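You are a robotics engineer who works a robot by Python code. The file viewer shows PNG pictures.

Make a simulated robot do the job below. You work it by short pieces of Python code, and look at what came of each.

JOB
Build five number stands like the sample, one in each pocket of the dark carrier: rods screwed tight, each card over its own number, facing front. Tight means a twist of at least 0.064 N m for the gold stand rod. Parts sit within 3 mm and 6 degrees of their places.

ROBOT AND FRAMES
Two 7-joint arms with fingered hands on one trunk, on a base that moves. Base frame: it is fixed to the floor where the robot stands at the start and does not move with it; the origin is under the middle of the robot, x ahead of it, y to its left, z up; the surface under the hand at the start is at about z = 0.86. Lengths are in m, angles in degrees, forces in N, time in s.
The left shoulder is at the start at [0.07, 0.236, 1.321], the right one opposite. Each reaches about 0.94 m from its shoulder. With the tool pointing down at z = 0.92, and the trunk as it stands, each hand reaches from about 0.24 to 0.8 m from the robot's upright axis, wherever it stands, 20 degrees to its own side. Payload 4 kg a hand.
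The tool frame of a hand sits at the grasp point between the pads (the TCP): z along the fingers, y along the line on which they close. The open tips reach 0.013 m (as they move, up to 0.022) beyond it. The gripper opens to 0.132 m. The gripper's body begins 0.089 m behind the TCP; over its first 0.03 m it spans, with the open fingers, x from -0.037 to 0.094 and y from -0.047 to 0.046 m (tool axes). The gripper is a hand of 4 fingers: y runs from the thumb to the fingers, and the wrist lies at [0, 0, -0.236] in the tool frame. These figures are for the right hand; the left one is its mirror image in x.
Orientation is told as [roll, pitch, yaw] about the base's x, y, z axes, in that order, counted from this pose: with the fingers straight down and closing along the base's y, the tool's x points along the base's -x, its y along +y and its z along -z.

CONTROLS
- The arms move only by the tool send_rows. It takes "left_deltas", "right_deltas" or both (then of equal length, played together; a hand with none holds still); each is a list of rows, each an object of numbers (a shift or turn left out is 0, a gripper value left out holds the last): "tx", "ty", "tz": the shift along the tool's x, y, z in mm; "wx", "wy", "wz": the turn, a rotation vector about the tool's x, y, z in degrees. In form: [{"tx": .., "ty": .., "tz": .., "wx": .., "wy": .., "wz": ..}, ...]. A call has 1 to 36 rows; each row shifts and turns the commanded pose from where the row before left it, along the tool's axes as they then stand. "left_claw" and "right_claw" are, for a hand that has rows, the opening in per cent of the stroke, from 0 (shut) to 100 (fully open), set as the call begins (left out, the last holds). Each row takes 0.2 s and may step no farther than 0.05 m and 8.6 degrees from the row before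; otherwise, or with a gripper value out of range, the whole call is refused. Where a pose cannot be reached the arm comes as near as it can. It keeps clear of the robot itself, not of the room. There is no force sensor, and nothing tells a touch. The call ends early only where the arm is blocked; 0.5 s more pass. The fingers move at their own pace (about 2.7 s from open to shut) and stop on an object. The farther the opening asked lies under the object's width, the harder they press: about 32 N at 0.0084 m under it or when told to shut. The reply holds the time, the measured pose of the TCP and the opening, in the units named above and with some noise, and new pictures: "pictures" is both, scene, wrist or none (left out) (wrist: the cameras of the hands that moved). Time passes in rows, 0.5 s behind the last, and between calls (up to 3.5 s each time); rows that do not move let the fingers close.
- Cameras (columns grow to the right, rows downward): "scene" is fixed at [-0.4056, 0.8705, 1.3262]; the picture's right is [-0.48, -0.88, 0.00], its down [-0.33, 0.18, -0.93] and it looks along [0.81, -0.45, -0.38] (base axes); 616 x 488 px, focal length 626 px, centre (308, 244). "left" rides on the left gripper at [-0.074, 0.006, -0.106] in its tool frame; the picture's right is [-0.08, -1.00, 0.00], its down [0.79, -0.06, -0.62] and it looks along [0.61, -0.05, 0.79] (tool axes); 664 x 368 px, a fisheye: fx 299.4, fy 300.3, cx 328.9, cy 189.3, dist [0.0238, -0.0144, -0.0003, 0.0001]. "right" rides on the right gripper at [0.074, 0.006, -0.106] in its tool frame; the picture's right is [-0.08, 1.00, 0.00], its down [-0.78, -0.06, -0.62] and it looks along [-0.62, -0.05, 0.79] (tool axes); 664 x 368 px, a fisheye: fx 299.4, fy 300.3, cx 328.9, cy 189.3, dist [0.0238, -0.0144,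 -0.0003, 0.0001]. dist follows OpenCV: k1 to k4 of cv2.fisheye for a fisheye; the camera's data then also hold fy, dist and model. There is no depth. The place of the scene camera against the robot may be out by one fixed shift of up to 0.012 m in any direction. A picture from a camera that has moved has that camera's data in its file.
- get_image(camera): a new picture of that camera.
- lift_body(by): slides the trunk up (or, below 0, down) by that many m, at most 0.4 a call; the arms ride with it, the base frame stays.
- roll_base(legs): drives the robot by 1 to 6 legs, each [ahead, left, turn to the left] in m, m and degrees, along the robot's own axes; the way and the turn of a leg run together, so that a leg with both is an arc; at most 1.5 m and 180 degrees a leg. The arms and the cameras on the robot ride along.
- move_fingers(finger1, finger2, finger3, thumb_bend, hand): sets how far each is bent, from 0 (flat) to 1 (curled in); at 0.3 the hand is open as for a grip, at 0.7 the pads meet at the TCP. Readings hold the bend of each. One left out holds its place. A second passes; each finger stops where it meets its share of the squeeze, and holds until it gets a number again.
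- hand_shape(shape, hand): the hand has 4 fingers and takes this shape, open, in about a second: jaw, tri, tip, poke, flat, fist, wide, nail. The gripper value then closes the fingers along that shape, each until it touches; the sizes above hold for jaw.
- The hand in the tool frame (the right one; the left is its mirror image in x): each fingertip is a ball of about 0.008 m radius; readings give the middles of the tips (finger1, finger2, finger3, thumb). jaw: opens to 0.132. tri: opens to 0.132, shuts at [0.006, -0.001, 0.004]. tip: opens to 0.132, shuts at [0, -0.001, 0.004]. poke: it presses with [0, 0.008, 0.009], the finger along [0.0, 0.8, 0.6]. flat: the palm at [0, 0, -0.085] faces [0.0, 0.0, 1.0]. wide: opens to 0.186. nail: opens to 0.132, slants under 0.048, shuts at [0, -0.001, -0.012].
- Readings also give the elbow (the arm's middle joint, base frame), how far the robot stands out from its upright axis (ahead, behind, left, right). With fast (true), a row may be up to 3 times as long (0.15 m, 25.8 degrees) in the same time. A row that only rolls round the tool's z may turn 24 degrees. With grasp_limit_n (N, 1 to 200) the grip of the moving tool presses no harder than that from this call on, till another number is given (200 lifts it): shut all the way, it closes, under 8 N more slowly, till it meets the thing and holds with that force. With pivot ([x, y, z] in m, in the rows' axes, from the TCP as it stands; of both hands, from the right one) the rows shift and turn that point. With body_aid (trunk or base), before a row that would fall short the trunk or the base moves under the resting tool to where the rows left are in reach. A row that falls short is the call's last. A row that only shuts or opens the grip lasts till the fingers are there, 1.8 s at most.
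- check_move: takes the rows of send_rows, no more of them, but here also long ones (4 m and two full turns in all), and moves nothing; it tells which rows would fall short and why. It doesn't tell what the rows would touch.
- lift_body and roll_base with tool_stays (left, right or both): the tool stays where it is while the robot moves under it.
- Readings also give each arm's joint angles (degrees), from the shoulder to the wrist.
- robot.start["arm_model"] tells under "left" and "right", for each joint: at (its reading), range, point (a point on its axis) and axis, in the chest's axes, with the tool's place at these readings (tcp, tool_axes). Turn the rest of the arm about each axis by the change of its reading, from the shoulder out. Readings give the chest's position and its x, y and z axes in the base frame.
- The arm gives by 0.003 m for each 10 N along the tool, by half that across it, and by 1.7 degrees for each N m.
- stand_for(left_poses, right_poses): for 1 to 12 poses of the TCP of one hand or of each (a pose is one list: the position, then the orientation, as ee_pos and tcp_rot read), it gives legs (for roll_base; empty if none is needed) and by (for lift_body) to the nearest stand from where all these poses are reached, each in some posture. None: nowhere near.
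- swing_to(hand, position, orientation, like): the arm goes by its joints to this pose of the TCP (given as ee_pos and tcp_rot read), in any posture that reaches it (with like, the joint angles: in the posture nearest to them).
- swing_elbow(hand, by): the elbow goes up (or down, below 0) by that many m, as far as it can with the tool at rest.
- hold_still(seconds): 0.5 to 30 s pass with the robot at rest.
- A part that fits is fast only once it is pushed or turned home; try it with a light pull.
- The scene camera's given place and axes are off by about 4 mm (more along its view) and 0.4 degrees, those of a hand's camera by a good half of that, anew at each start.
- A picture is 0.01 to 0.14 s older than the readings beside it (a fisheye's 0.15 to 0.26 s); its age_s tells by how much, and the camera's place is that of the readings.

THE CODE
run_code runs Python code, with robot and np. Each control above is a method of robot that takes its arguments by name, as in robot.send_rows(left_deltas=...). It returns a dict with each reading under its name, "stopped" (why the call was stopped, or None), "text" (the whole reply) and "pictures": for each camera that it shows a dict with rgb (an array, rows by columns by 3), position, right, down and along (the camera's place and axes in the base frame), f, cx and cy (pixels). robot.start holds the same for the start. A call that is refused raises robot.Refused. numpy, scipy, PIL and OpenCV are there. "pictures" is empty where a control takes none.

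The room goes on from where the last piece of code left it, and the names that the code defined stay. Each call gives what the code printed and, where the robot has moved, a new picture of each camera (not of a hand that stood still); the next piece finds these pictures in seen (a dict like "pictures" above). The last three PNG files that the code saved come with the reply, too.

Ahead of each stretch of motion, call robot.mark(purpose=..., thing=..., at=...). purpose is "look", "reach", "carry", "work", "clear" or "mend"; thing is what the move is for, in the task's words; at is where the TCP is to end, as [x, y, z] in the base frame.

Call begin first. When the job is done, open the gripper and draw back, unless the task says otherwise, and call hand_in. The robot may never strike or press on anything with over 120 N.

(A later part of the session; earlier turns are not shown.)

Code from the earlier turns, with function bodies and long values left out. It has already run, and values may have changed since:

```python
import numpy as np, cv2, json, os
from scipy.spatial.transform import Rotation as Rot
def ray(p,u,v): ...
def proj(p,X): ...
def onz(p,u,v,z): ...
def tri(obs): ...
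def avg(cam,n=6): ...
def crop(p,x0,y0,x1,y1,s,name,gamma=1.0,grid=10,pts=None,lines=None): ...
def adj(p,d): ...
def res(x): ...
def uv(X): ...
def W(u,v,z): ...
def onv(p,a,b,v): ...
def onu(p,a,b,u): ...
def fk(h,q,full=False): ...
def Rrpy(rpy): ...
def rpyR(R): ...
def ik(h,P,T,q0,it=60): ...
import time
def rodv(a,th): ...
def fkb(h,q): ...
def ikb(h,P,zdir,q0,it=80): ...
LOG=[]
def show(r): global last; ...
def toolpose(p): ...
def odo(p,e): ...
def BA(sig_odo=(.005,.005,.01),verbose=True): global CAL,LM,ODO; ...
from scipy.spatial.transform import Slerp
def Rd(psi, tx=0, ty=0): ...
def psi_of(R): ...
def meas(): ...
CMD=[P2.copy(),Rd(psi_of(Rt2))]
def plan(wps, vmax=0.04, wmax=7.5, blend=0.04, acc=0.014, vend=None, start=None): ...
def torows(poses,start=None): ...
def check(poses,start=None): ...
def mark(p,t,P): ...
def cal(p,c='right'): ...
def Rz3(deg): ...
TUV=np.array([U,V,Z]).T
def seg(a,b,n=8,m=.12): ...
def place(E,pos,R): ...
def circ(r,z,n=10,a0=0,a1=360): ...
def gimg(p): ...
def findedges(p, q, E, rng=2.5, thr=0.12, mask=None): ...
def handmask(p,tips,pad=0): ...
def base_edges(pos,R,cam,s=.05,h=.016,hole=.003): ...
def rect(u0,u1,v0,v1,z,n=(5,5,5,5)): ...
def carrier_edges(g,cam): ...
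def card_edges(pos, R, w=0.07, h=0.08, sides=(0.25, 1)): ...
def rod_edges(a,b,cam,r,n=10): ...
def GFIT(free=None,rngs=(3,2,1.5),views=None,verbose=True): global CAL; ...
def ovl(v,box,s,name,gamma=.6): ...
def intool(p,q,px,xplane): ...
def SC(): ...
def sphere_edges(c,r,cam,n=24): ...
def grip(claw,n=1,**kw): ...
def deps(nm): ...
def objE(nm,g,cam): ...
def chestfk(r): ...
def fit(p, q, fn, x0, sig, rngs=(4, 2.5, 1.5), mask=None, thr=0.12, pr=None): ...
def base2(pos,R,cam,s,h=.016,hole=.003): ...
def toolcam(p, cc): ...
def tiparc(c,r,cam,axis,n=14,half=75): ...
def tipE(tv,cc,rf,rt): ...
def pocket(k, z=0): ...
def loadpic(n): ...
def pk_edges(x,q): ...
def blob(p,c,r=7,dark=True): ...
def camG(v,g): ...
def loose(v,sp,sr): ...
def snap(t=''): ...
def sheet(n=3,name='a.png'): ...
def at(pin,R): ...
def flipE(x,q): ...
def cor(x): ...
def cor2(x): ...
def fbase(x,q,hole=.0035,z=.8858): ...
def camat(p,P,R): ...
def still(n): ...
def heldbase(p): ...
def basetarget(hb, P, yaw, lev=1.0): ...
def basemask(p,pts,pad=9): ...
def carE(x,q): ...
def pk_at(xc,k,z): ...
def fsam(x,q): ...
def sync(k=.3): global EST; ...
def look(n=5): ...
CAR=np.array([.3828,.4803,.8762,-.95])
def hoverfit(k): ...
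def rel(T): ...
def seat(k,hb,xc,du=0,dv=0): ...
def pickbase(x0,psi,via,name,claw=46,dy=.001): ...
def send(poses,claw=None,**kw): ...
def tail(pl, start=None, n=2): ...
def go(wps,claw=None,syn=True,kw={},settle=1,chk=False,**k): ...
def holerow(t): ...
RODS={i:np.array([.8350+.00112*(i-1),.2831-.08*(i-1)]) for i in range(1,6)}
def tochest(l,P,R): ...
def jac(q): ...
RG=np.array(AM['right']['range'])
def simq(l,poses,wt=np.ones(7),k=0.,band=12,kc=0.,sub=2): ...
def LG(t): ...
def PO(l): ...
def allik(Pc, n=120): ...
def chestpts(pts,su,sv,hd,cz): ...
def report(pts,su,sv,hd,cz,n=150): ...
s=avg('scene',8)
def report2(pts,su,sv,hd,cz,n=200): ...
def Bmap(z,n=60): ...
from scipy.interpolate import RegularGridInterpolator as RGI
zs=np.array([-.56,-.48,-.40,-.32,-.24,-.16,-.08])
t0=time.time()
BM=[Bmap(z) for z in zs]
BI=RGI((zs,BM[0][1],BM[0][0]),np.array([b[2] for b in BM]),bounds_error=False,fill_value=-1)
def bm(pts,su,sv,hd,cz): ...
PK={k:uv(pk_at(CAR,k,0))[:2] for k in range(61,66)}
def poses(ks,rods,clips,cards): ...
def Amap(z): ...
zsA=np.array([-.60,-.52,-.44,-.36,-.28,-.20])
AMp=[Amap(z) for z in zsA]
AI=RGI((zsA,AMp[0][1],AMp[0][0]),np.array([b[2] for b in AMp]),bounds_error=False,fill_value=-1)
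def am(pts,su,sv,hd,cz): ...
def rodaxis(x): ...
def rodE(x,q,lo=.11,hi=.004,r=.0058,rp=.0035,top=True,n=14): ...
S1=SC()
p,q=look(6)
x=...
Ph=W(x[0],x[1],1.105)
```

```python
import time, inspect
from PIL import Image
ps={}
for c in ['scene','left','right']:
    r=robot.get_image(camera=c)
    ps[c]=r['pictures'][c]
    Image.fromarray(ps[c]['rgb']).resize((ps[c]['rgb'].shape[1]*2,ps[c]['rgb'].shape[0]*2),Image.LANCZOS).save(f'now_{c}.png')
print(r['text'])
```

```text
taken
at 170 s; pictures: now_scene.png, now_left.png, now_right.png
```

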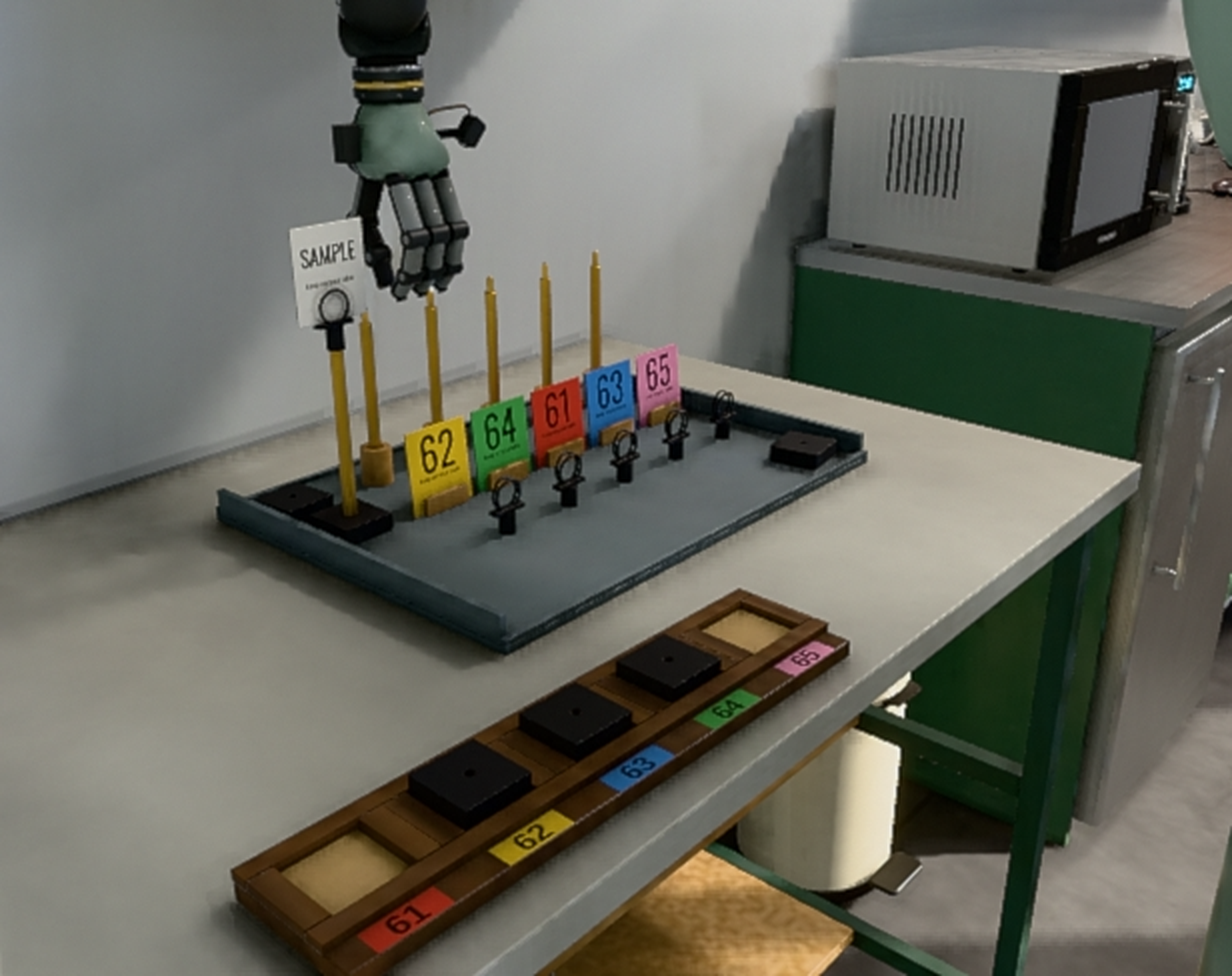

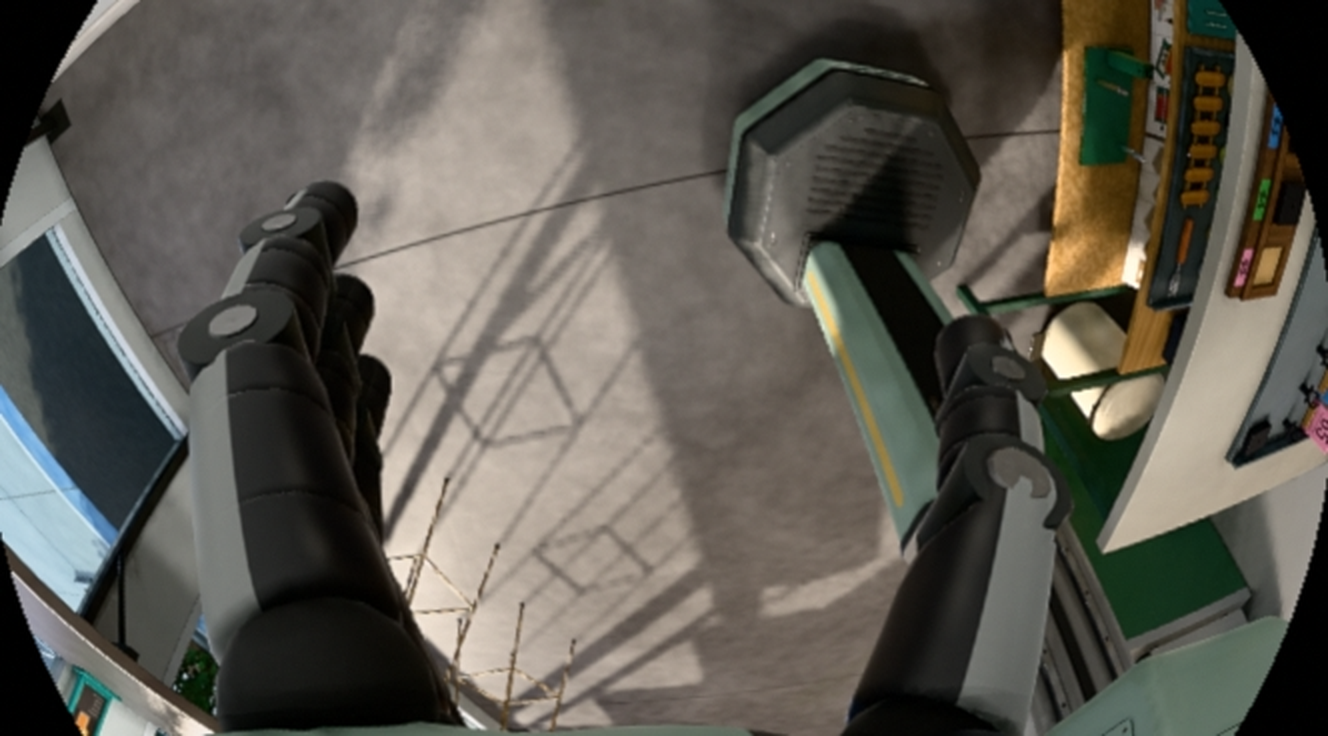

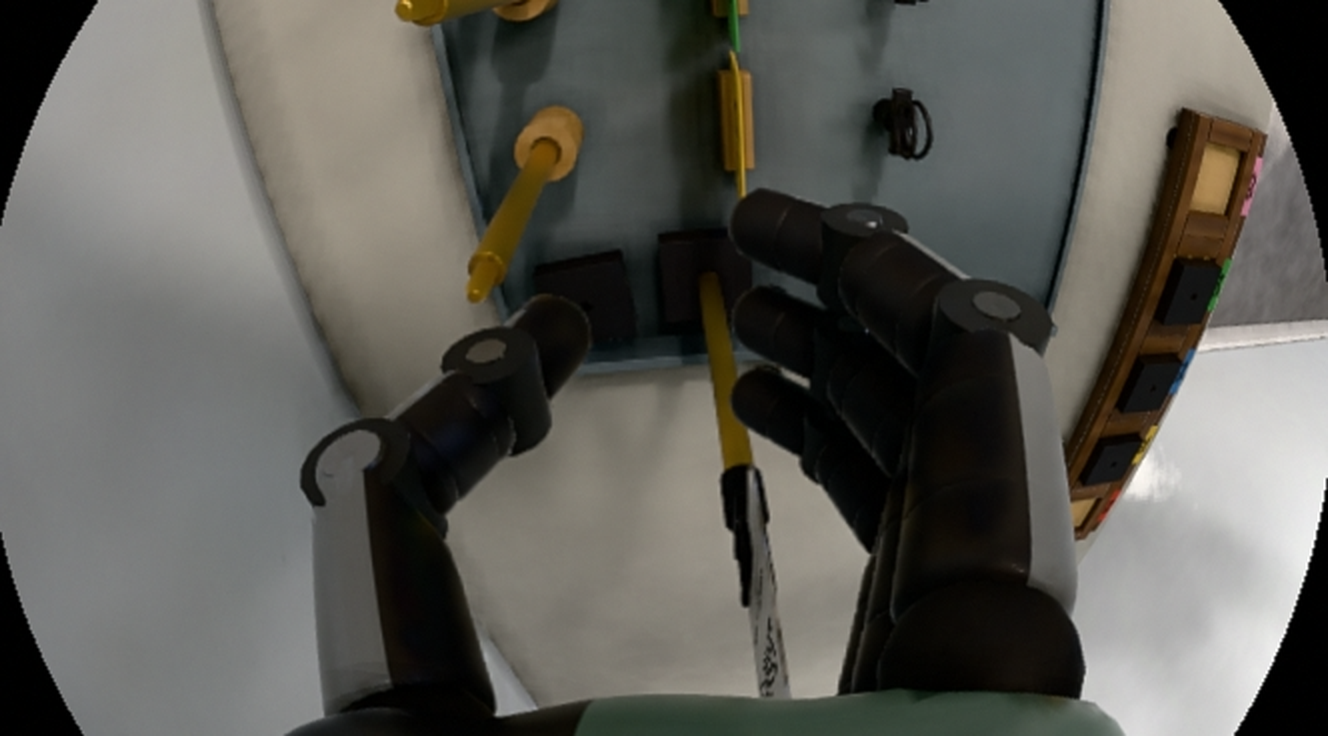

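```python
print(type(LOG[-1]), list(LOG[-1].keys()))
for l in LOG[-4:]:
    print(l.get('text'));print('-----')
print(list(robot.start.keys()))
im=robot.start['pictures']['scene']['rgb']
Image.fromarray((255*(im/255.)**1.0).astype(np.uint8)).resize((1232,976),Image.LANCZOS).save('start_scene.png')
a=robot.start['pictures']['left']['rgb'];b=robot.start['pictures']['right']['rgb']
Image.fromarray(np.vstack([a,b])).resize((1328,1472),Image.LANCZOS).save('start_hands.png')
```

```text
<class 'dict'> ['stopped', 'text', 'clock', 'left_ee_pos', 'left_tcp_rot', 'left_finger_gap', 'left_shape', 'left_bend', 'left_fingertips', 'left_joint angles', 'left_elbow', 'right_ee_pos', 'right_tcp_rot', 'right_finger_gap', 'right_shape', 'right_bend', 'right_fingertips', 'right_joint angles', 'right_elbow', "right joints allow a turn about the tool's z of", 'trunk travel left (down, up)', 'robot x, y, heading', 'stands out', 'chest position', 'chest axes', 'stopped in row 4 (right hand)']
clock: 162.0
left_ee_pos: [-0.4985, 0.4073, 1.1416]
left_tcp_rot: [-0.1, 0.2, 93.7]
left_finger_gap: 0.1319
left_shape: jaw
left_bend: [0.3, 0.3, 0.3, 0.3]
left_fingertips: [[-0.0231, 0.0733, 0.0048], [-0.0002, 0.0736, 0.0051], [0.023, 0.074, 0.0042], [0.0003, -0.0754, 0.0042]]
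left_joint angles: [12.9, 126.2, -12.3, 130.6, -67.6, 28.1, -141.9]
left_elbow: [-0.5481, 0.1273, 1.5264]
right_ee_pos: [0.225, 0.4943, 0.8953]
right_tcp_rot: [0.4, -0.5, -161.2]
right_finger_gap: 0.062
right_shape: jaw
right_bend: [0.5, 0.51, 0.51, 0.52]
right_fingertips: [[0.0227, 0.0413, 0.0049], [-0.0004, 0.0388, 0.0051], [-0.023, 0.0394, 0.0049], [-0.0001, -0.0399, 0.0041]]
right_joint angles: [83.5, 61.3, -106.4, 126.3, -73.5, -15.0, -41.8]
right_elbow: [0.48, 0.4017, 1.2973]
right joints allow a turn about the tool's z of: [210.0, -130.0]
trunk travel left (down, up): [-0.802, 0.138]
robot x, y, heading: [-0.0316, 0.1039, 93.9]
stands out: [0.455, 0.288, 0.604, 0.598]
chest position: [-0.0274, 0.1079, 1.3243]
chest axes: [[-0.0665, 0.9978, -0.002], [-0.9978, -0.0665, -0.0005], [-0.0006, 0.0019, 1.0]]
-----
clock: 163.5
left_ee_pos: [-0.4982, 0.4063, 1.2192]
left_tcp_rot: [-0.1, 0.2, 93.7]
left_finger_gap: 0.1319
left_shape: jaw
left_bend: [0.3, 0.3, 0.3, 0.3]
left_fingertips: [[-0.0231, 0.0733, 0.0048], [-0.0002, 0.0736, 0.0051], [0.023, 0.074, 0.0042], [0.0003, -0.0754, 0.0042]]
left_joint angles: [13.1, 126.2, -12.0, 130.5, -67.9, 28.4, -141.9]
left_elbow: [-0.5476, 0.1268, 1.6031]
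right_ee_pos: [0.2246, 0.494, 0.9744]
right_tcp_rot: [0.5, -0.6, -161.2]
right_finger_gap: 0.0613
right_shape: jaw
right_bend: [0.51, 0.51, 0.52, 0.52]
right_fingertips: [[0.0231, 0.0386, 0.0057], [-0.0004, 0.0388, 0.0051], [-0.0238, 0.038, 0.0055], [-0.0001, -0.0399, 0.0041]]
right_joint angles: [85.2, 61.2, -108.4, 126.5, -72.7, -14.5, -41.6]
right_elbow: [0.481, 0.4007, 1.3731]
trunk travel left (down, up): [-0.882, 0.058]
robot x, y, heading: [-0.0316, 0.1039, 93.9]
stands out: [0.455, 0.288, 0.604, 0.598]
chest position: [-0.029, 0.1089, 1.4026]
chest axes: [[-0.0666, 0.9978, -0.0023], [-0.9978, -0.0666, -0.0005], [-0.0006, 0.0023, 1.0]]
-----
clock: 169.0
left_ee_pos: [-0.4973, 0.4082, 1.2216]
left_tcp_rot: [0.0, 0.2, 93.7]
left_finger_gap: 0.1319
left_shape: jaw
left_bend: [0.3, 0.3, 0.3, 0.3]
left_fingertips: [[-0.0231, 0.0733, 0.0048], [-0.0002, 0.0736, 0.0051], [0.023, 0.074, 0.0042], [0.0003, -0.0754, 0.0042]]
left_joint angles: [13.0, 126.5, -12.2, 130.5, -67.5, 28.5, -141.9]
left_elbow: [-0.5488, 0.1258, 1.6055]
right_ee_pos: [0.6404, 0.5264, 1.0772]
right_tcp_rot: [0.8, -0.3, 109.9]
right_finger_gap: 0.0308
right_shape: jaw
right_bend: [0.61, 0.6, 0.61, 0.61]
right_fingertips: [[0.0234, 0.0242, 0.0049], [0.0001, 0.0236, 0.0052], [-0.0237, 0.0233, 0.0052], [0.0003, -0.0249, 0.004]]
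right_joint angles: [-24.0, 96.2, 13.2, 73.0, -81.1, 9.4, -30.4]
right_elbow: [0.5457, 0.2566, 1.4288]
right joints allow a turn about the tool's z of: [200.0, -210.0]
trunk travel left (down, up): [-0.882, 0.058]
robot x, y, heading: [-0.0313, 0.1041, 93.9]
stands out: [0.433, 0.288, 0.601, 0.762]
chest position: [-0.0247, 0.1088, 1.4024]
chest axes: [[-0.0667, 0.9978, -0.0017], [-0.9978, -0.0667, 0.001], [0.0008, 0.0018, 1.0]]
stopped in row 17 (right hand): the arm was blocked; the commanded pose is now the measured one
-----
clock: 170.4
left_ee_pos: [-0.5002, 0.4065, 1.2208]
left_tcp_rot: [-0.1, 0.2, 93.7]
left_finger_gap: 0.1319
left_shape: jaw
left_bend: [0.3, 0.3, 0.3, 0.3]
left_fingertips: [[-0.0231, 0.0733, 0.0048], [-0.0002, 0.0736, 0.0051], [0.023, 0.074, 0.0042], [0.0003, -0.0754, 0.0042]]
left_joint angles: [12.9, 126.6, -12.0, 130.4, -67.6, 28.6, -141.9]
left_elbow: [-0.5496, 0.1253, 1.6068]
right_ee_pos: [0.641, 0.5241, 1.0785]
right_tcp_rot: [1.1, -0.3, 109.5]
right_finger_gap: 0.0308
right_shape: jaw
right_bend: [0.61, 0.6, 0.61, 0.61]
right_fingertips: [[0.0234, 0.0242, 0.0049], [0.0001, 0.0236, 0.0052], [-0.0237, 0.0233, 0.0052], [0.0003, -0.0249, 0.004]]
right_joint angles: [-25.4, 98.0, 11.2, 71.9, -78.7, 12.5, -30.2]
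right_elbow: [0.5387, 0.2656, 1.4401]
right joints allow a turn about the tool's z of: [200.0, -210.0]
trunk travel left (down, up): [-0.882, 0.058]
robot x, y, heading: [-0.032, 0.1038, 93.9]
stands out: [0.433, 0.288, 0.604, 0.764]
chest position: [-0.0304, 0.1071, 1.4021]
chest axes: [[-0.0664, 0.9978, -0.0014], [-0.9978, -0.0664, -0.0015], [-0.0016, 0.0013, 1.0]]
stopped in row 4 (right hand): the arm was blocked; the commanded pose is now the measured one
-----
['stopped', 'text', 'clock', 'left_ee_pos', 'left_tcp_rot', 'left_finger_gap', 'left_shape', 'left_bend', 'left_fingertips', 'left_joint angles', 'left_elbow', 'right_ee_pos', 'right_tcp_rot', 'right_finger_gap', 'right_shape', 'right_bend', 'right_fingertips', 'right_joint angles', 'right_elbow', 'trunk travel left (down, up)', 'robot x, y, heading', 'stands out', 'chest position', 'chest axes', 'pictures', 'arm_model']
at 170 s; pictures: start_scene.png, start_hands.png
```

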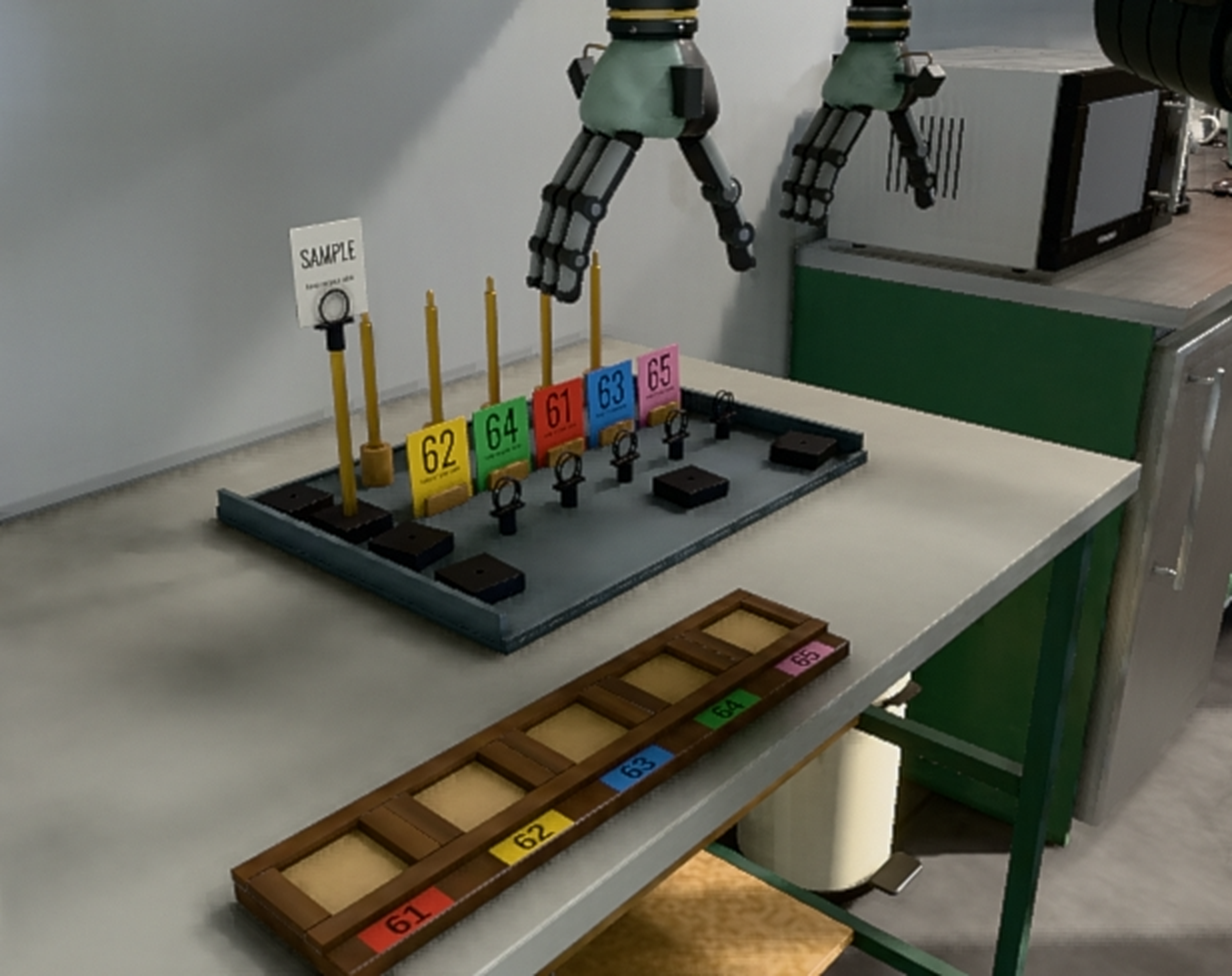

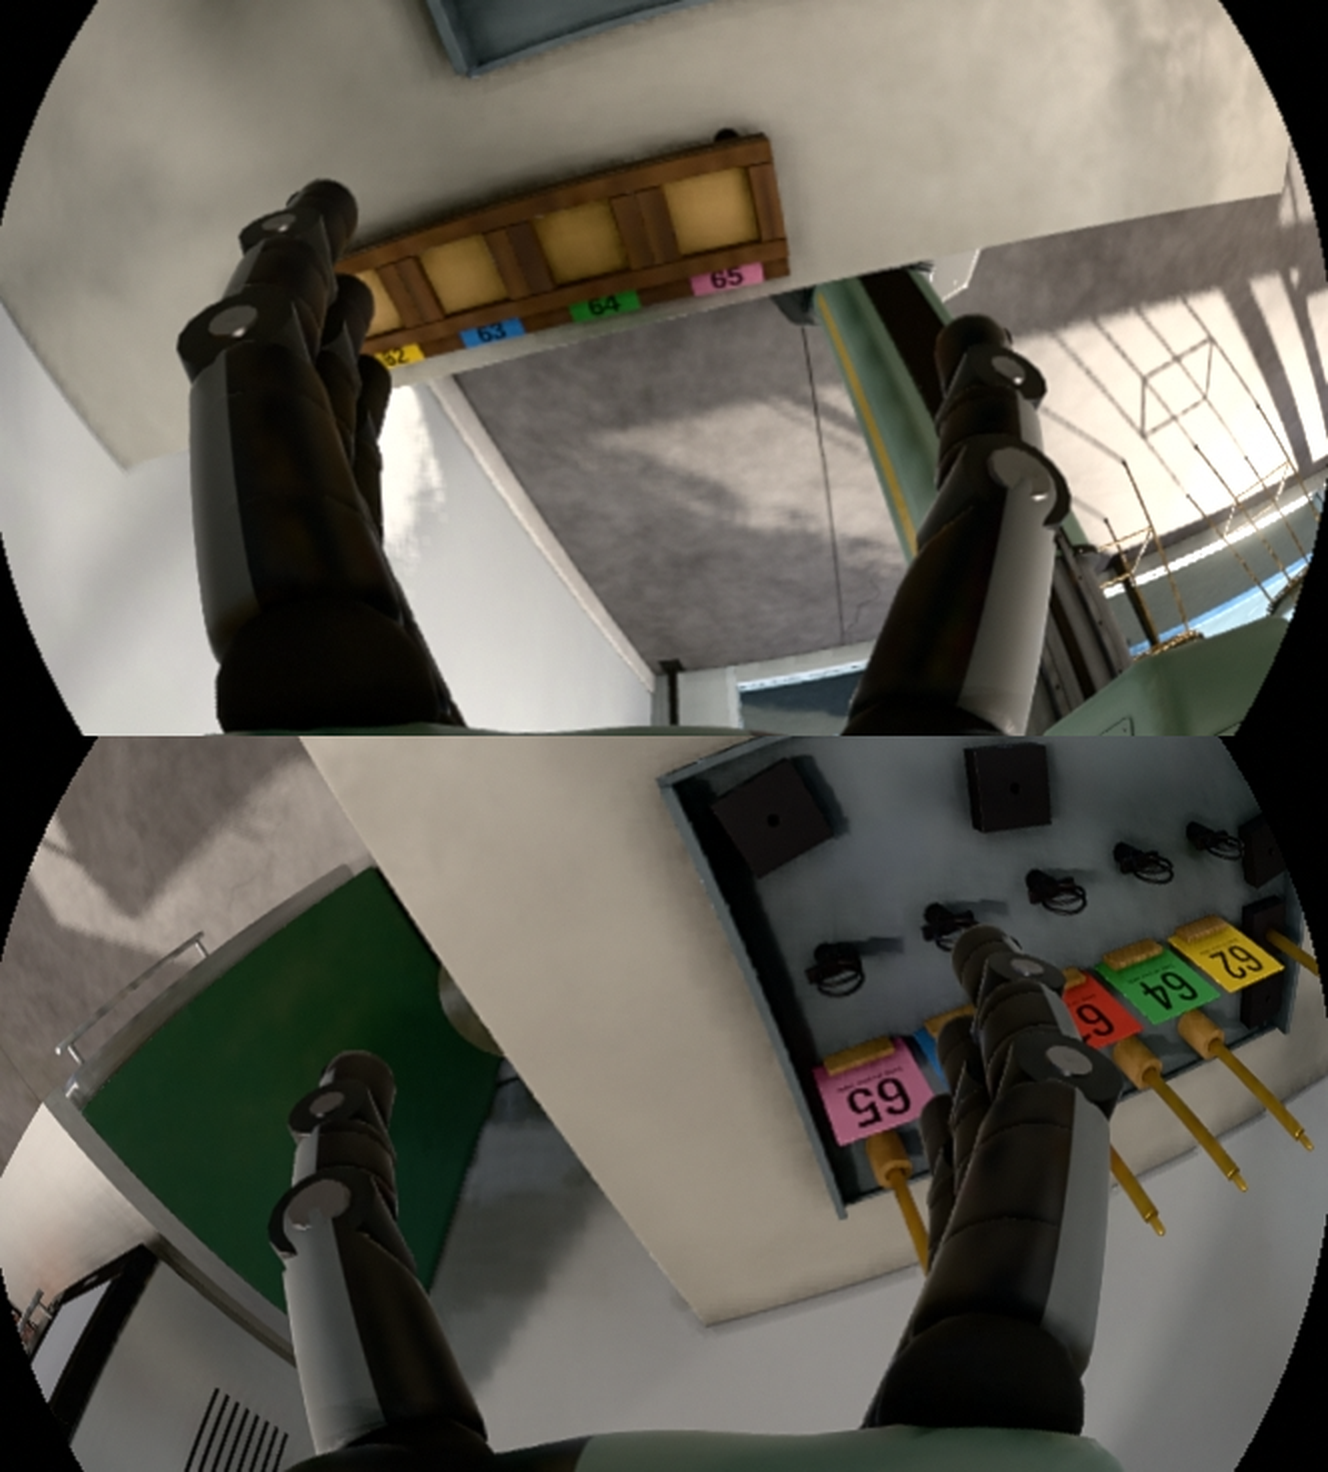

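```python
PL=np.array(last['left_ee_pos']);RL=Rrpy(last['left_tcp_rot'])
p=ps['left'];al=np.array(p['along']);rt=np.array(p['right']);dn=np.array(p['down']);cp=np.array(p['position'])
tg=W(0.78,0.3,1.4)-cp;tg/=np.linalg.norm(tg)
print(cp,al,rt,dn,tg)
def dirpix(x,y):
    a=(x-328.9)/299.4;b=(y-189.3)/300.3;th=np.hypot(a,b);return np.cos(th)*al+np.sin(th)*(a*rt+b*dn)/th
for px in [(480,90),(520,110),(440,80)]:
    d=dirpix(*px);ax=np.cross(d,tg);an=np.arccos(d@tg);ax/=np.linalg.norm(ax)
    wv=np.degrees(an)*(RL.T@ax);n=int(np.ceil(np.degrees(an)/7.5))
    Rn=Rot.from_rotvec(ax*an).as_matrix()@RL
    wr=PL-0.236*RL[:,2]
    print(px,np.degrees(an),wv,wr+0.236*Rn[:,2])
    rows=[dict(wx=wv[0]/n,wy=wv[1]/n,wz=wv[2]/n)]*n
    try: print(robot.check_move(left_deltas=rows,pivot=[0,0,-0.236])['text'])
    except Exception as e: print('ERR',e)
print(RG)
```

```text
[-0.5117  0.4799  1.3266] [ 0.0905 -0.6116 -0.7859] [0.9897 0.143  0.0026] [ 0.1108 -0.7781  0.6183] [0.9963 0.058  0.0639]
(480, 90) 63.7001936159797 [ 61.7436   1.3834 -15.6053] [-0.2968  0.4468  1.3446]
every row is in reach
left fingertips at the last pose, as now bent (base frame): [[-0.329, 0.45, 1.275], [-0.323, 0.428, 1.279], [-0.316, 0.406, 1.282], [-0.26, 0.467, 1.409]]
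(520, 110) 55.71055773088972 [ 53.4822   1.3244 -15.5423] [-0.3144  0.4419  1.3161]
every row is in reach
left fingertips at the last pose, as now bent (base frame): [[-0.356, 0.444, 1.252], [-0.349, 0.422, 1.255], [-0.343, 0.4, 1.258], [-0.268, 0.463, 1.374]]
(440, 80) 71.33381787096654 [ 69.2163   1.5315 -17.1834] [-0.2853  0.4537  1.3722]
every row is in reach
left fingertips at the last pose, as now bent (base frame): [[-0.308, 0.457, 1.299], [-0.302, 0.435, 1.303], [-0.295, 0.413, 1.307], [-0.257, 0.474, 1.441]]
[[ -66.  170.]
 [ -23.  147.]
 [-147.  147.]
 [   2.  144.]
 [ -84.   84.]
 [-115.  115.]
 [-172.  172.]]
at 170 s; pictures: scene
```

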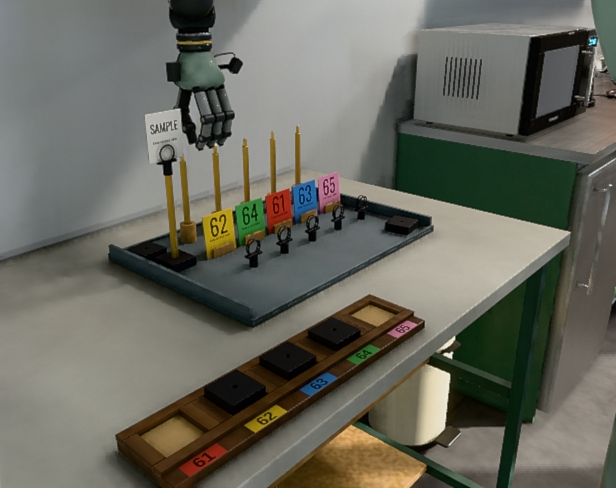

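```python
d=dirpix(480,90);ax=np.cross(d,tg);an=np.arccos(d@tg);ax/=np.linalg.norm(ax)
wv=np.degrees(an)*(RL.T@ax)
fr=np.array([.5,1,1,1,1,1,1,1,.7,.3]);fr/=fr.sum()
rows=[dict(wx=wv[0]*f,wy=wv[1]*f,wz=wv[2]*f) for f in fr]
robot.mark(purpose='look',thing='space above the table where the right arm was stopped',at=[-0.297,0.447,1.345])
r=robot.send_rows(left_deltas=rows,pivot=[0,0,-0.236],pictures='wrist')
print(r['text'])
pL=robot.get_image(camera='left')['pictures']['left']
Image.fromarray(pL['rgb']).resize((1328*1,736),Image.LANCZOS).save('leftlook.png')
```

```text
clock: 170.9
left_ee_pos: [-0.5015, 0.4053, 1.2216]
left_tcp_rot: [-0.2, 0.0, 93.8]
left_finger_gap: 0.1319
left_shape: jaw
left_bend: [0.3, 0.3, 0.3, 0.3]
left_fingertips: [[-0.0231, 0.0733, 0.0048], [-0.0002, 0.0736, 0.0051], [0.023, 0.074, 0.0042], [0.0003, -0.0754, 0.0042]]
left_joint angles: [12.9, 126.7, -11.8, 130.6, -67.6, 28.8, -141.7]
left_elbow: [-0.5467, 0.1272, 1.6073]
right_ee_pos: [0.6388, 0.5232, 1.0768]
right_tcp_rot: [1.4, -0.3, 109.1]
right_finger_gap: 0.0308
right_shape: jaw
right_bend: [0.61, 0.6, 0.61, 0.61]
right_fingertips: [[0.0234, 0.0242, 0.0049], [0.0001, 0.0236, 0.0052], [-0.0237, 0.0233, 0.0052], [0.0003, -0.0249, 0.004]]
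right_joint angles: [-25.6, 97.8, 11.2, 71.8, -78.6, 12.7, -30.0]
right_elbow: [0.5418, 0.2661, 1.438]
left joints allow a turn about the tool's z of: [30.0, -310.0]
trunk travel left (down, up): [-0.883, 0.057]
robot x, y, heading: [-0.0318, 0.1039, 93.9]
stands out: [0.432, 0.288, 0.607, 0.762]
chest position: [-0.0325, 0.1069, 1.4045]
chest axes: [[-0.0665, 0.9978, -0.001], [-0.9978, -0.0665, -0.0035], [-0.0036, 0.0008, 1.0]]
stopped in row 1 (right hand): the arm was blocked; the commanded pose is now the measured one
at 171 s; pictures: scene, leftlook.png
```

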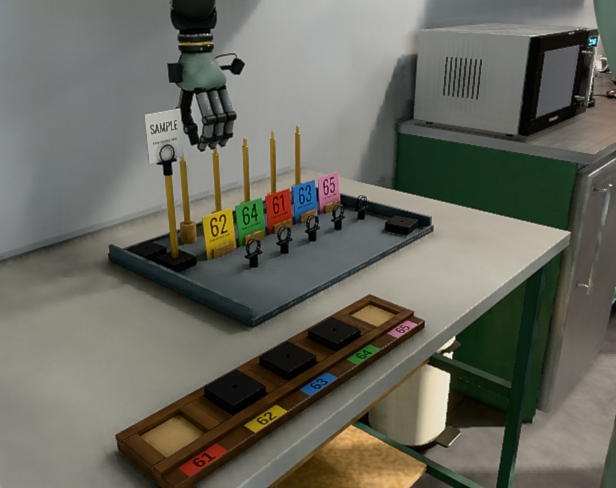

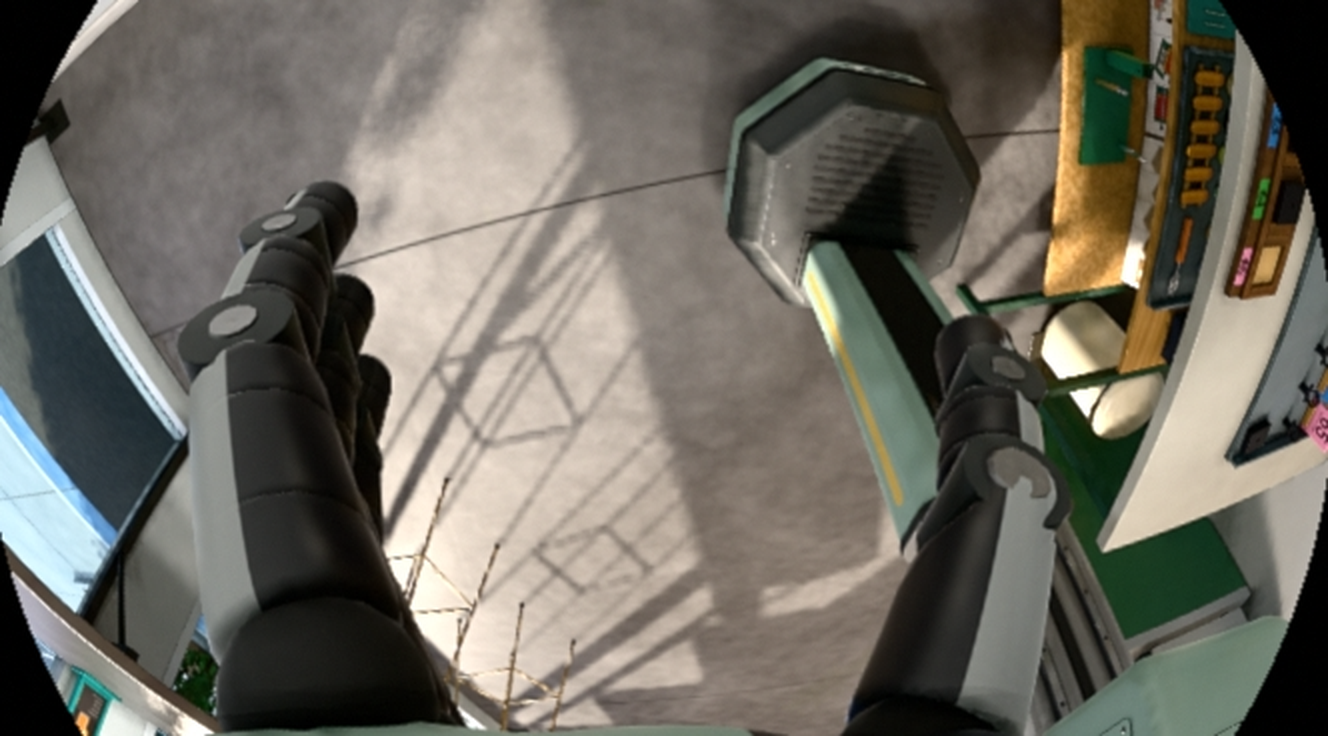

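```python
show(r);sync(1)
PL=np.array(last['left_ee_pos']);RL=Rrpy(last['left_tcp_rot'])
wr=PL-0.236*RL[:,2]
fr=np.array([.3,.7,1,1,1,1,1,1,1,.7,.3]);cs=np.cumsum(fr)/fr.sum()
lp=[]
for f in cs:
    Rn=Rot.from_rotvec(ax*an*f).as_matrix()@RL;lp.append((wr+0.236*Rn[:,2],Rn))
T=(W(0.68,0.268,1.06),Rd(90))
fr2=np.array([.7,1,1,1,1,1,1,.8,.5,.2,.05]);cs2=np.cumsum(fr2)/fr2.sum()
sl=Slerp([0,1],Rot.from_matrix([CMD[1],T[1]]))
rp=[(CMD[0]+f*(T[0]-CMD[0]),sl(min(f,1)).as_matrix()) for f in cs2]
mark('mend','draw the right arm back from what it touched, and look at it with the left camera',T[0])
r=robot.send_rows(right_deltas=torows(rp),left_deltas=torows(lp,(PL,RL)))
CMD[0],CMD[1]=rp[-1][0].copy(),rp[-1][1].copy()
show(r);print(r['text'])
pL=robot.get_image(camera='left')['pictures']['left']
Image.fromarray(pL['rgb']).resize((1328*1,736),Image.LANCZOS).save('leftlook.png')
```

```text
t 170.9 stop stopped in row 1 (right hand): the arm was blocked; the commanded pose is now the measured one uvz [0.7783 0.2759 1.0768] rpy [ 1.4 -0.3 89.3] gap 0.0308 q [-25.6, 97.8, 11.2, 71.8, -78.6, 12.7, -30.0] chest 1.4045
t 172.4 stop stopped in row 5 (right hand): the arm was blocked; the commanded pose is now the measured one uvz [0.7483 0.2755 1.0665] rpy [ 0.8 -0.3 89.8] gap 0.0308 q [6.3, 97.4, -20.4, 84.0, -76.8, 9.5, -22.5] chest 1.4035
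clock: 172.4
left_ee_pos: [-0.4368, 0.4133, 1.2313]
left_tcp_rot: [-15.0, 0.6, 97.7]
left_finger_gap: 0.132
left_shape: jaw
left_bend: [0.3, 0.3, 0.3, 0.3]
left_fingertips: [[-0.0231, 0.0733, 0.0048], [-0.0002, 0.0736, 0.0051], [0.023, 0.074, 0.0042], [0.0003, -0.0754, 0.0042]]
left_joint angles: [19.9, 120.5, -14.1, 130.9, -64.9, 38.1, -134.8]
left_elbow: [-0.5726, 0.1112, 1.5693]
right_ee_pos: [0.6107, 0.5127, 1.0665]
right_tcp_rot: [0.8, -0.3, 109.6]
right_finger_gap: 0.0308
right_shape: jaw
right_bend: [0.61, 0.6, 0.61, 0.61]
right_fingertips: [[0.0234, 0.0242, 0.0049], [0.0001, 0.0236, 0.0052], [-0.0237, 0.0233, 0.0052], [0.0003, -0.0249, 0.004]]
right_joint angles: [6.3, 97.4, -20.4, 84.0, -76.8, 9.5, -22.5]
right_elbow: [0.5472, 0.2383, 1.4393]
left joints allow a turn about the tool's z of: [40.0, -310.0]
right joints allow a turn about the tool's z of: [190.0, -200.0]
trunk travel left (down, up): [-0.882, 0.058]
robot x, y, heading: [-0.0317, 0.104, 93.9]
stands out: [0.433, 0.288, 0.621, 0.731]
chest position: [-0.0266, 0.1086, 1.4035]
chest axes: [[-0.0664, 0.9978, -0.0018], [-0.9978, -0.0664, 0.0008], [0.0007, 0.0019, 1.0]]
stopped in row 5 (right hand): the arm was blocked; the commanded pose is now the measured one
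at 172 s; pictures: scene, right, left, leftlook.png
```

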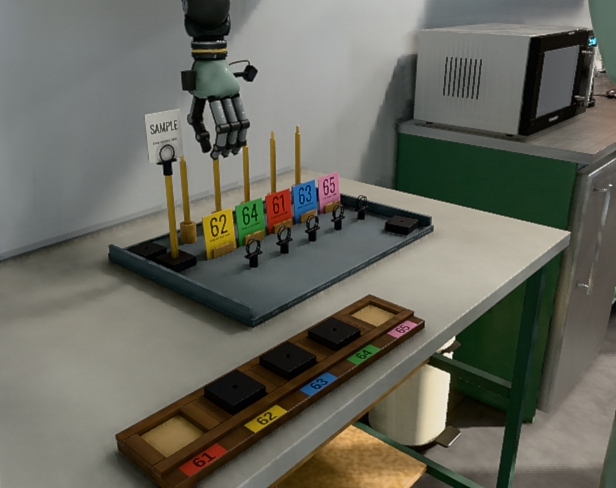

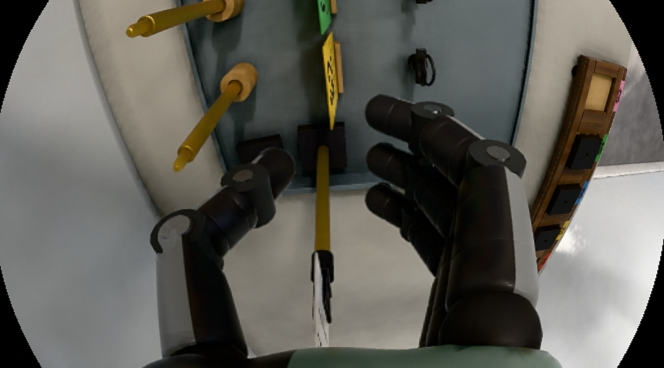

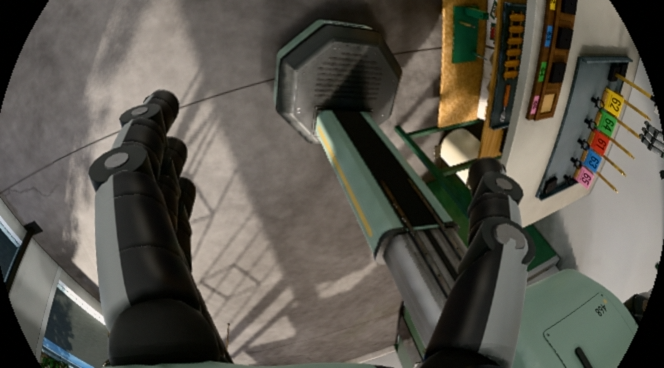

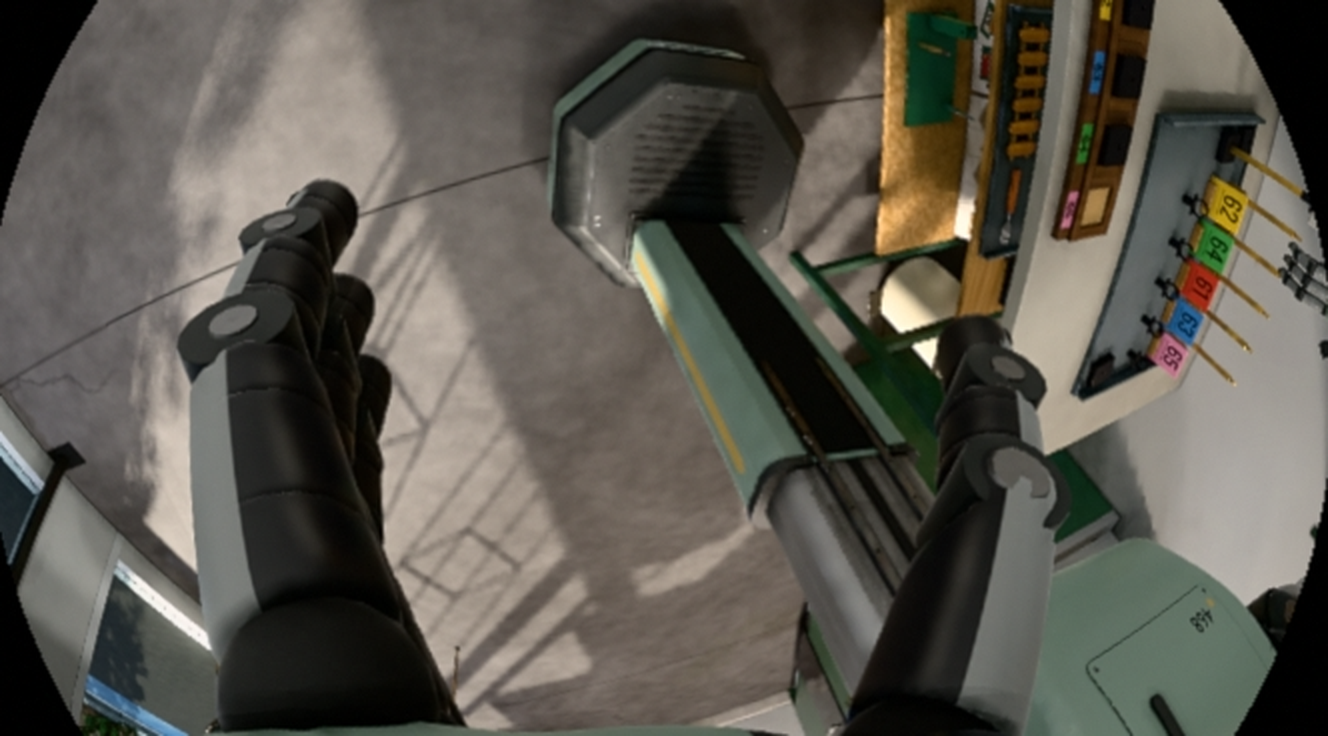

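```python
sync(1)
PL=np.array(last['left_ee_pos']);RLn=Rrpy(last['left_tcp_rot'])
Rf=Rot.from_rotvec(ax*an).as_matrix()@RL
wr=PL-0.236*RLn[:,2]
sl=Slerp([0,1],Rot.from_matrix([RLn,Rf]))
fr=np.array([.6,1,1,1,1,1,.7,.3]);cs=np.minimum(np.cumsum(fr)/fr.sum(),1)
lp=[(wr+0.236*sl(f).as_matrix()[:,2],sl(f).as_matrix()) for f in cs]
robot.mark(purpose='look',thing='space above the table where the right arm was stopped',at=[round(float(x),3) for x in lp[-1][0]])
r=robot.send_rows(left_deltas=torows(lp,(PL,RLn)))
show(r);print(r['text'])
pL=robot.get_image(camera='left')['pictures']['left']
Image.fromarray(pL['rgb']).resize((1328*1,736),Image.LANCZOS).save('leftlook.png')
```

```text
t 175.0 stop None uvz [0.7481 0.2754 1.0667] rpy [ 0.8 -0.3 89.8] gap 0.0308 q [6.2, 97.4, -20.1, 83.9, -77.0, 9.5, -22.6] chest 1.4033
clock: 175.0
left_ee_pos: [-0.2925, 0.4446, 1.3457]
left_tcp_rot: [-61.3, 9.3, 105.9]
left_finger_gap: 0.132
left_shape: jaw
left_bend: [0.3, 0.3, 0.3, 0.3]
left_fingertips: [[-0.0231, 0.0733, 0.0048], [-0.0002, 0.0736, 0.0051], [0.023, 0.074, 0.0042], [0.0003, -0.0754, 0.0042]]
left_joint angles: [58.4, 110.2, -47.1, 132.5, -29.3, 57.3, -93.6]
left_elbow: [-0.5959, 0.0649, 1.4746]
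right_ee_pos: [0.6106, 0.5125, 1.0667]
right_tcp_rot: [0.8, -0.3, 109.6]
right_finger_gap: 0.0308
right_shape: jaw
right_bend: [0.61, 0.6, 0.61, 0.61]
right_fingertips: [[0.0234, 0.0242, 0.0049], [0.0001, 0.0236, 0.0052], [-0.0237, 0.0233, 0.0052], [0.0003, -0.0249, 0.004]]
right_joint angles: [6.2, 97.4, -20.1, 83.9, -77.0, 9.5, -22.6]
right_elbow: [0.5472, 0.2383, 1.4393]
left joints allow a turn about the tool's z of: [80.0, -270.0]
trunk travel left (down, up): [-0.882, 0.058]
robot x, y, heading: [-0.0316, 0.1039, 93.9]
stands out: [0.44, 0.288, 0.646, 0.731]
chest position: [-0.0268, 0.1081, 1.4033]
chest axes: [[-0.0666, 0.9978, -0.0015], [-0.9978, -0.0666, 0.0006], [0.0005, 0.0015, 1.0]]
at 175 s; pictures: scene, left, leftlook.png
```

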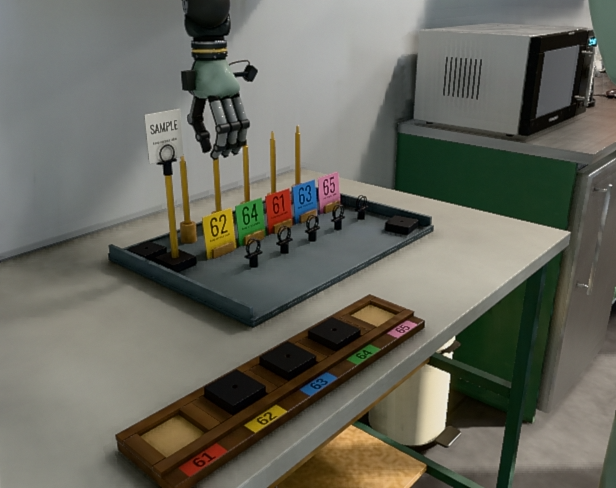

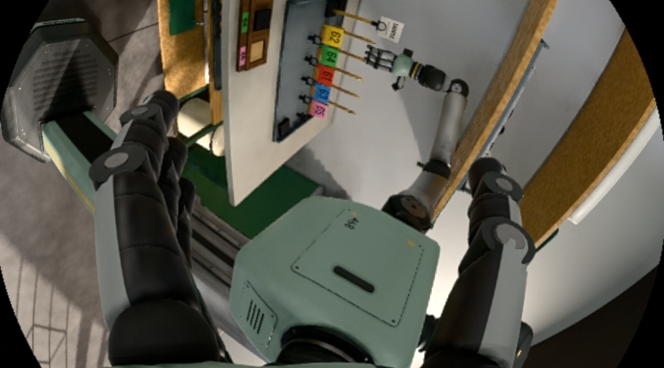

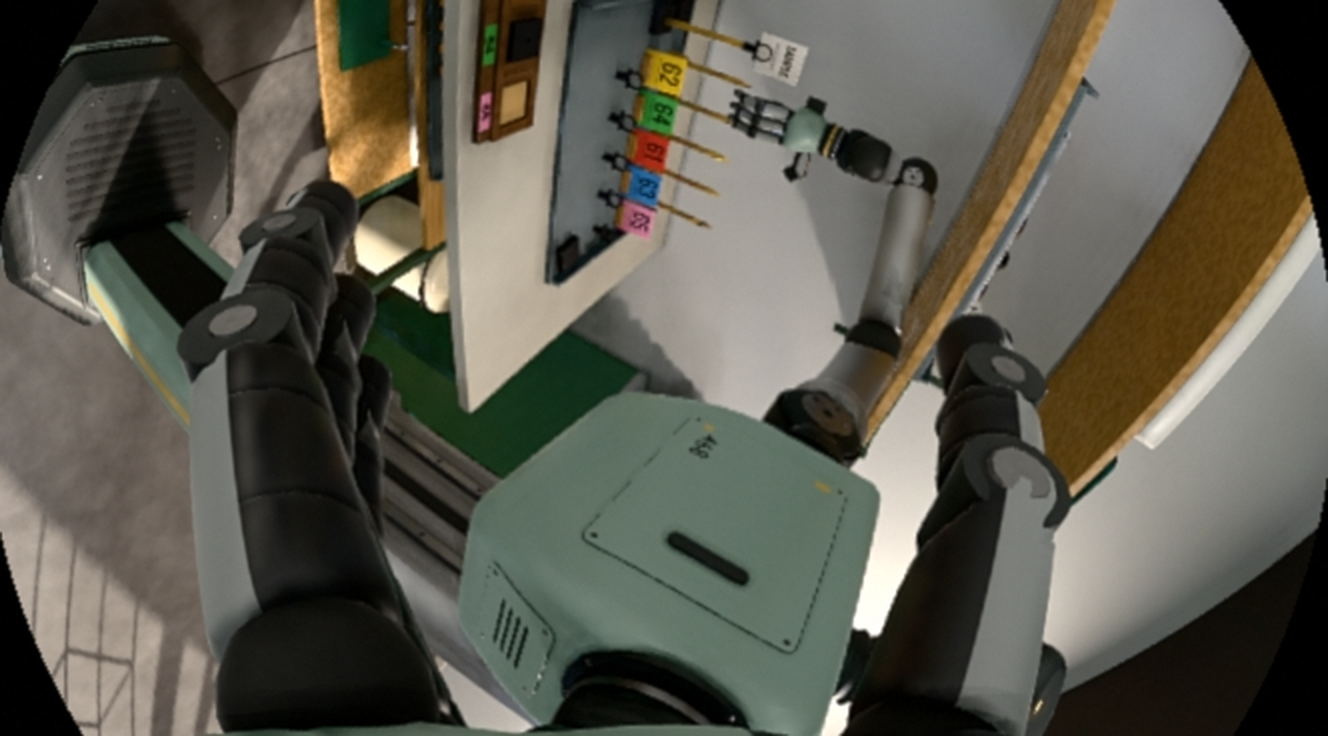

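```python
print(CAL)
pL=avg('left',8)
crop(pL,380,0,580,240,6,'shelf.png')
```

```text
{'scene': array([-0.0097,  0.0026, -0.0138, -0.0042, -0.0017, -0.0003]), 'right': array([-0.0011,  0.0014, -0.001 , -0.0017, -0.0009, -0.0008]), 'left': array([-0.0001,  0.0021,  0.0002, -0.0011,  0.0004, -0.0027])}
at 175 s; pictures: shelf.png
```

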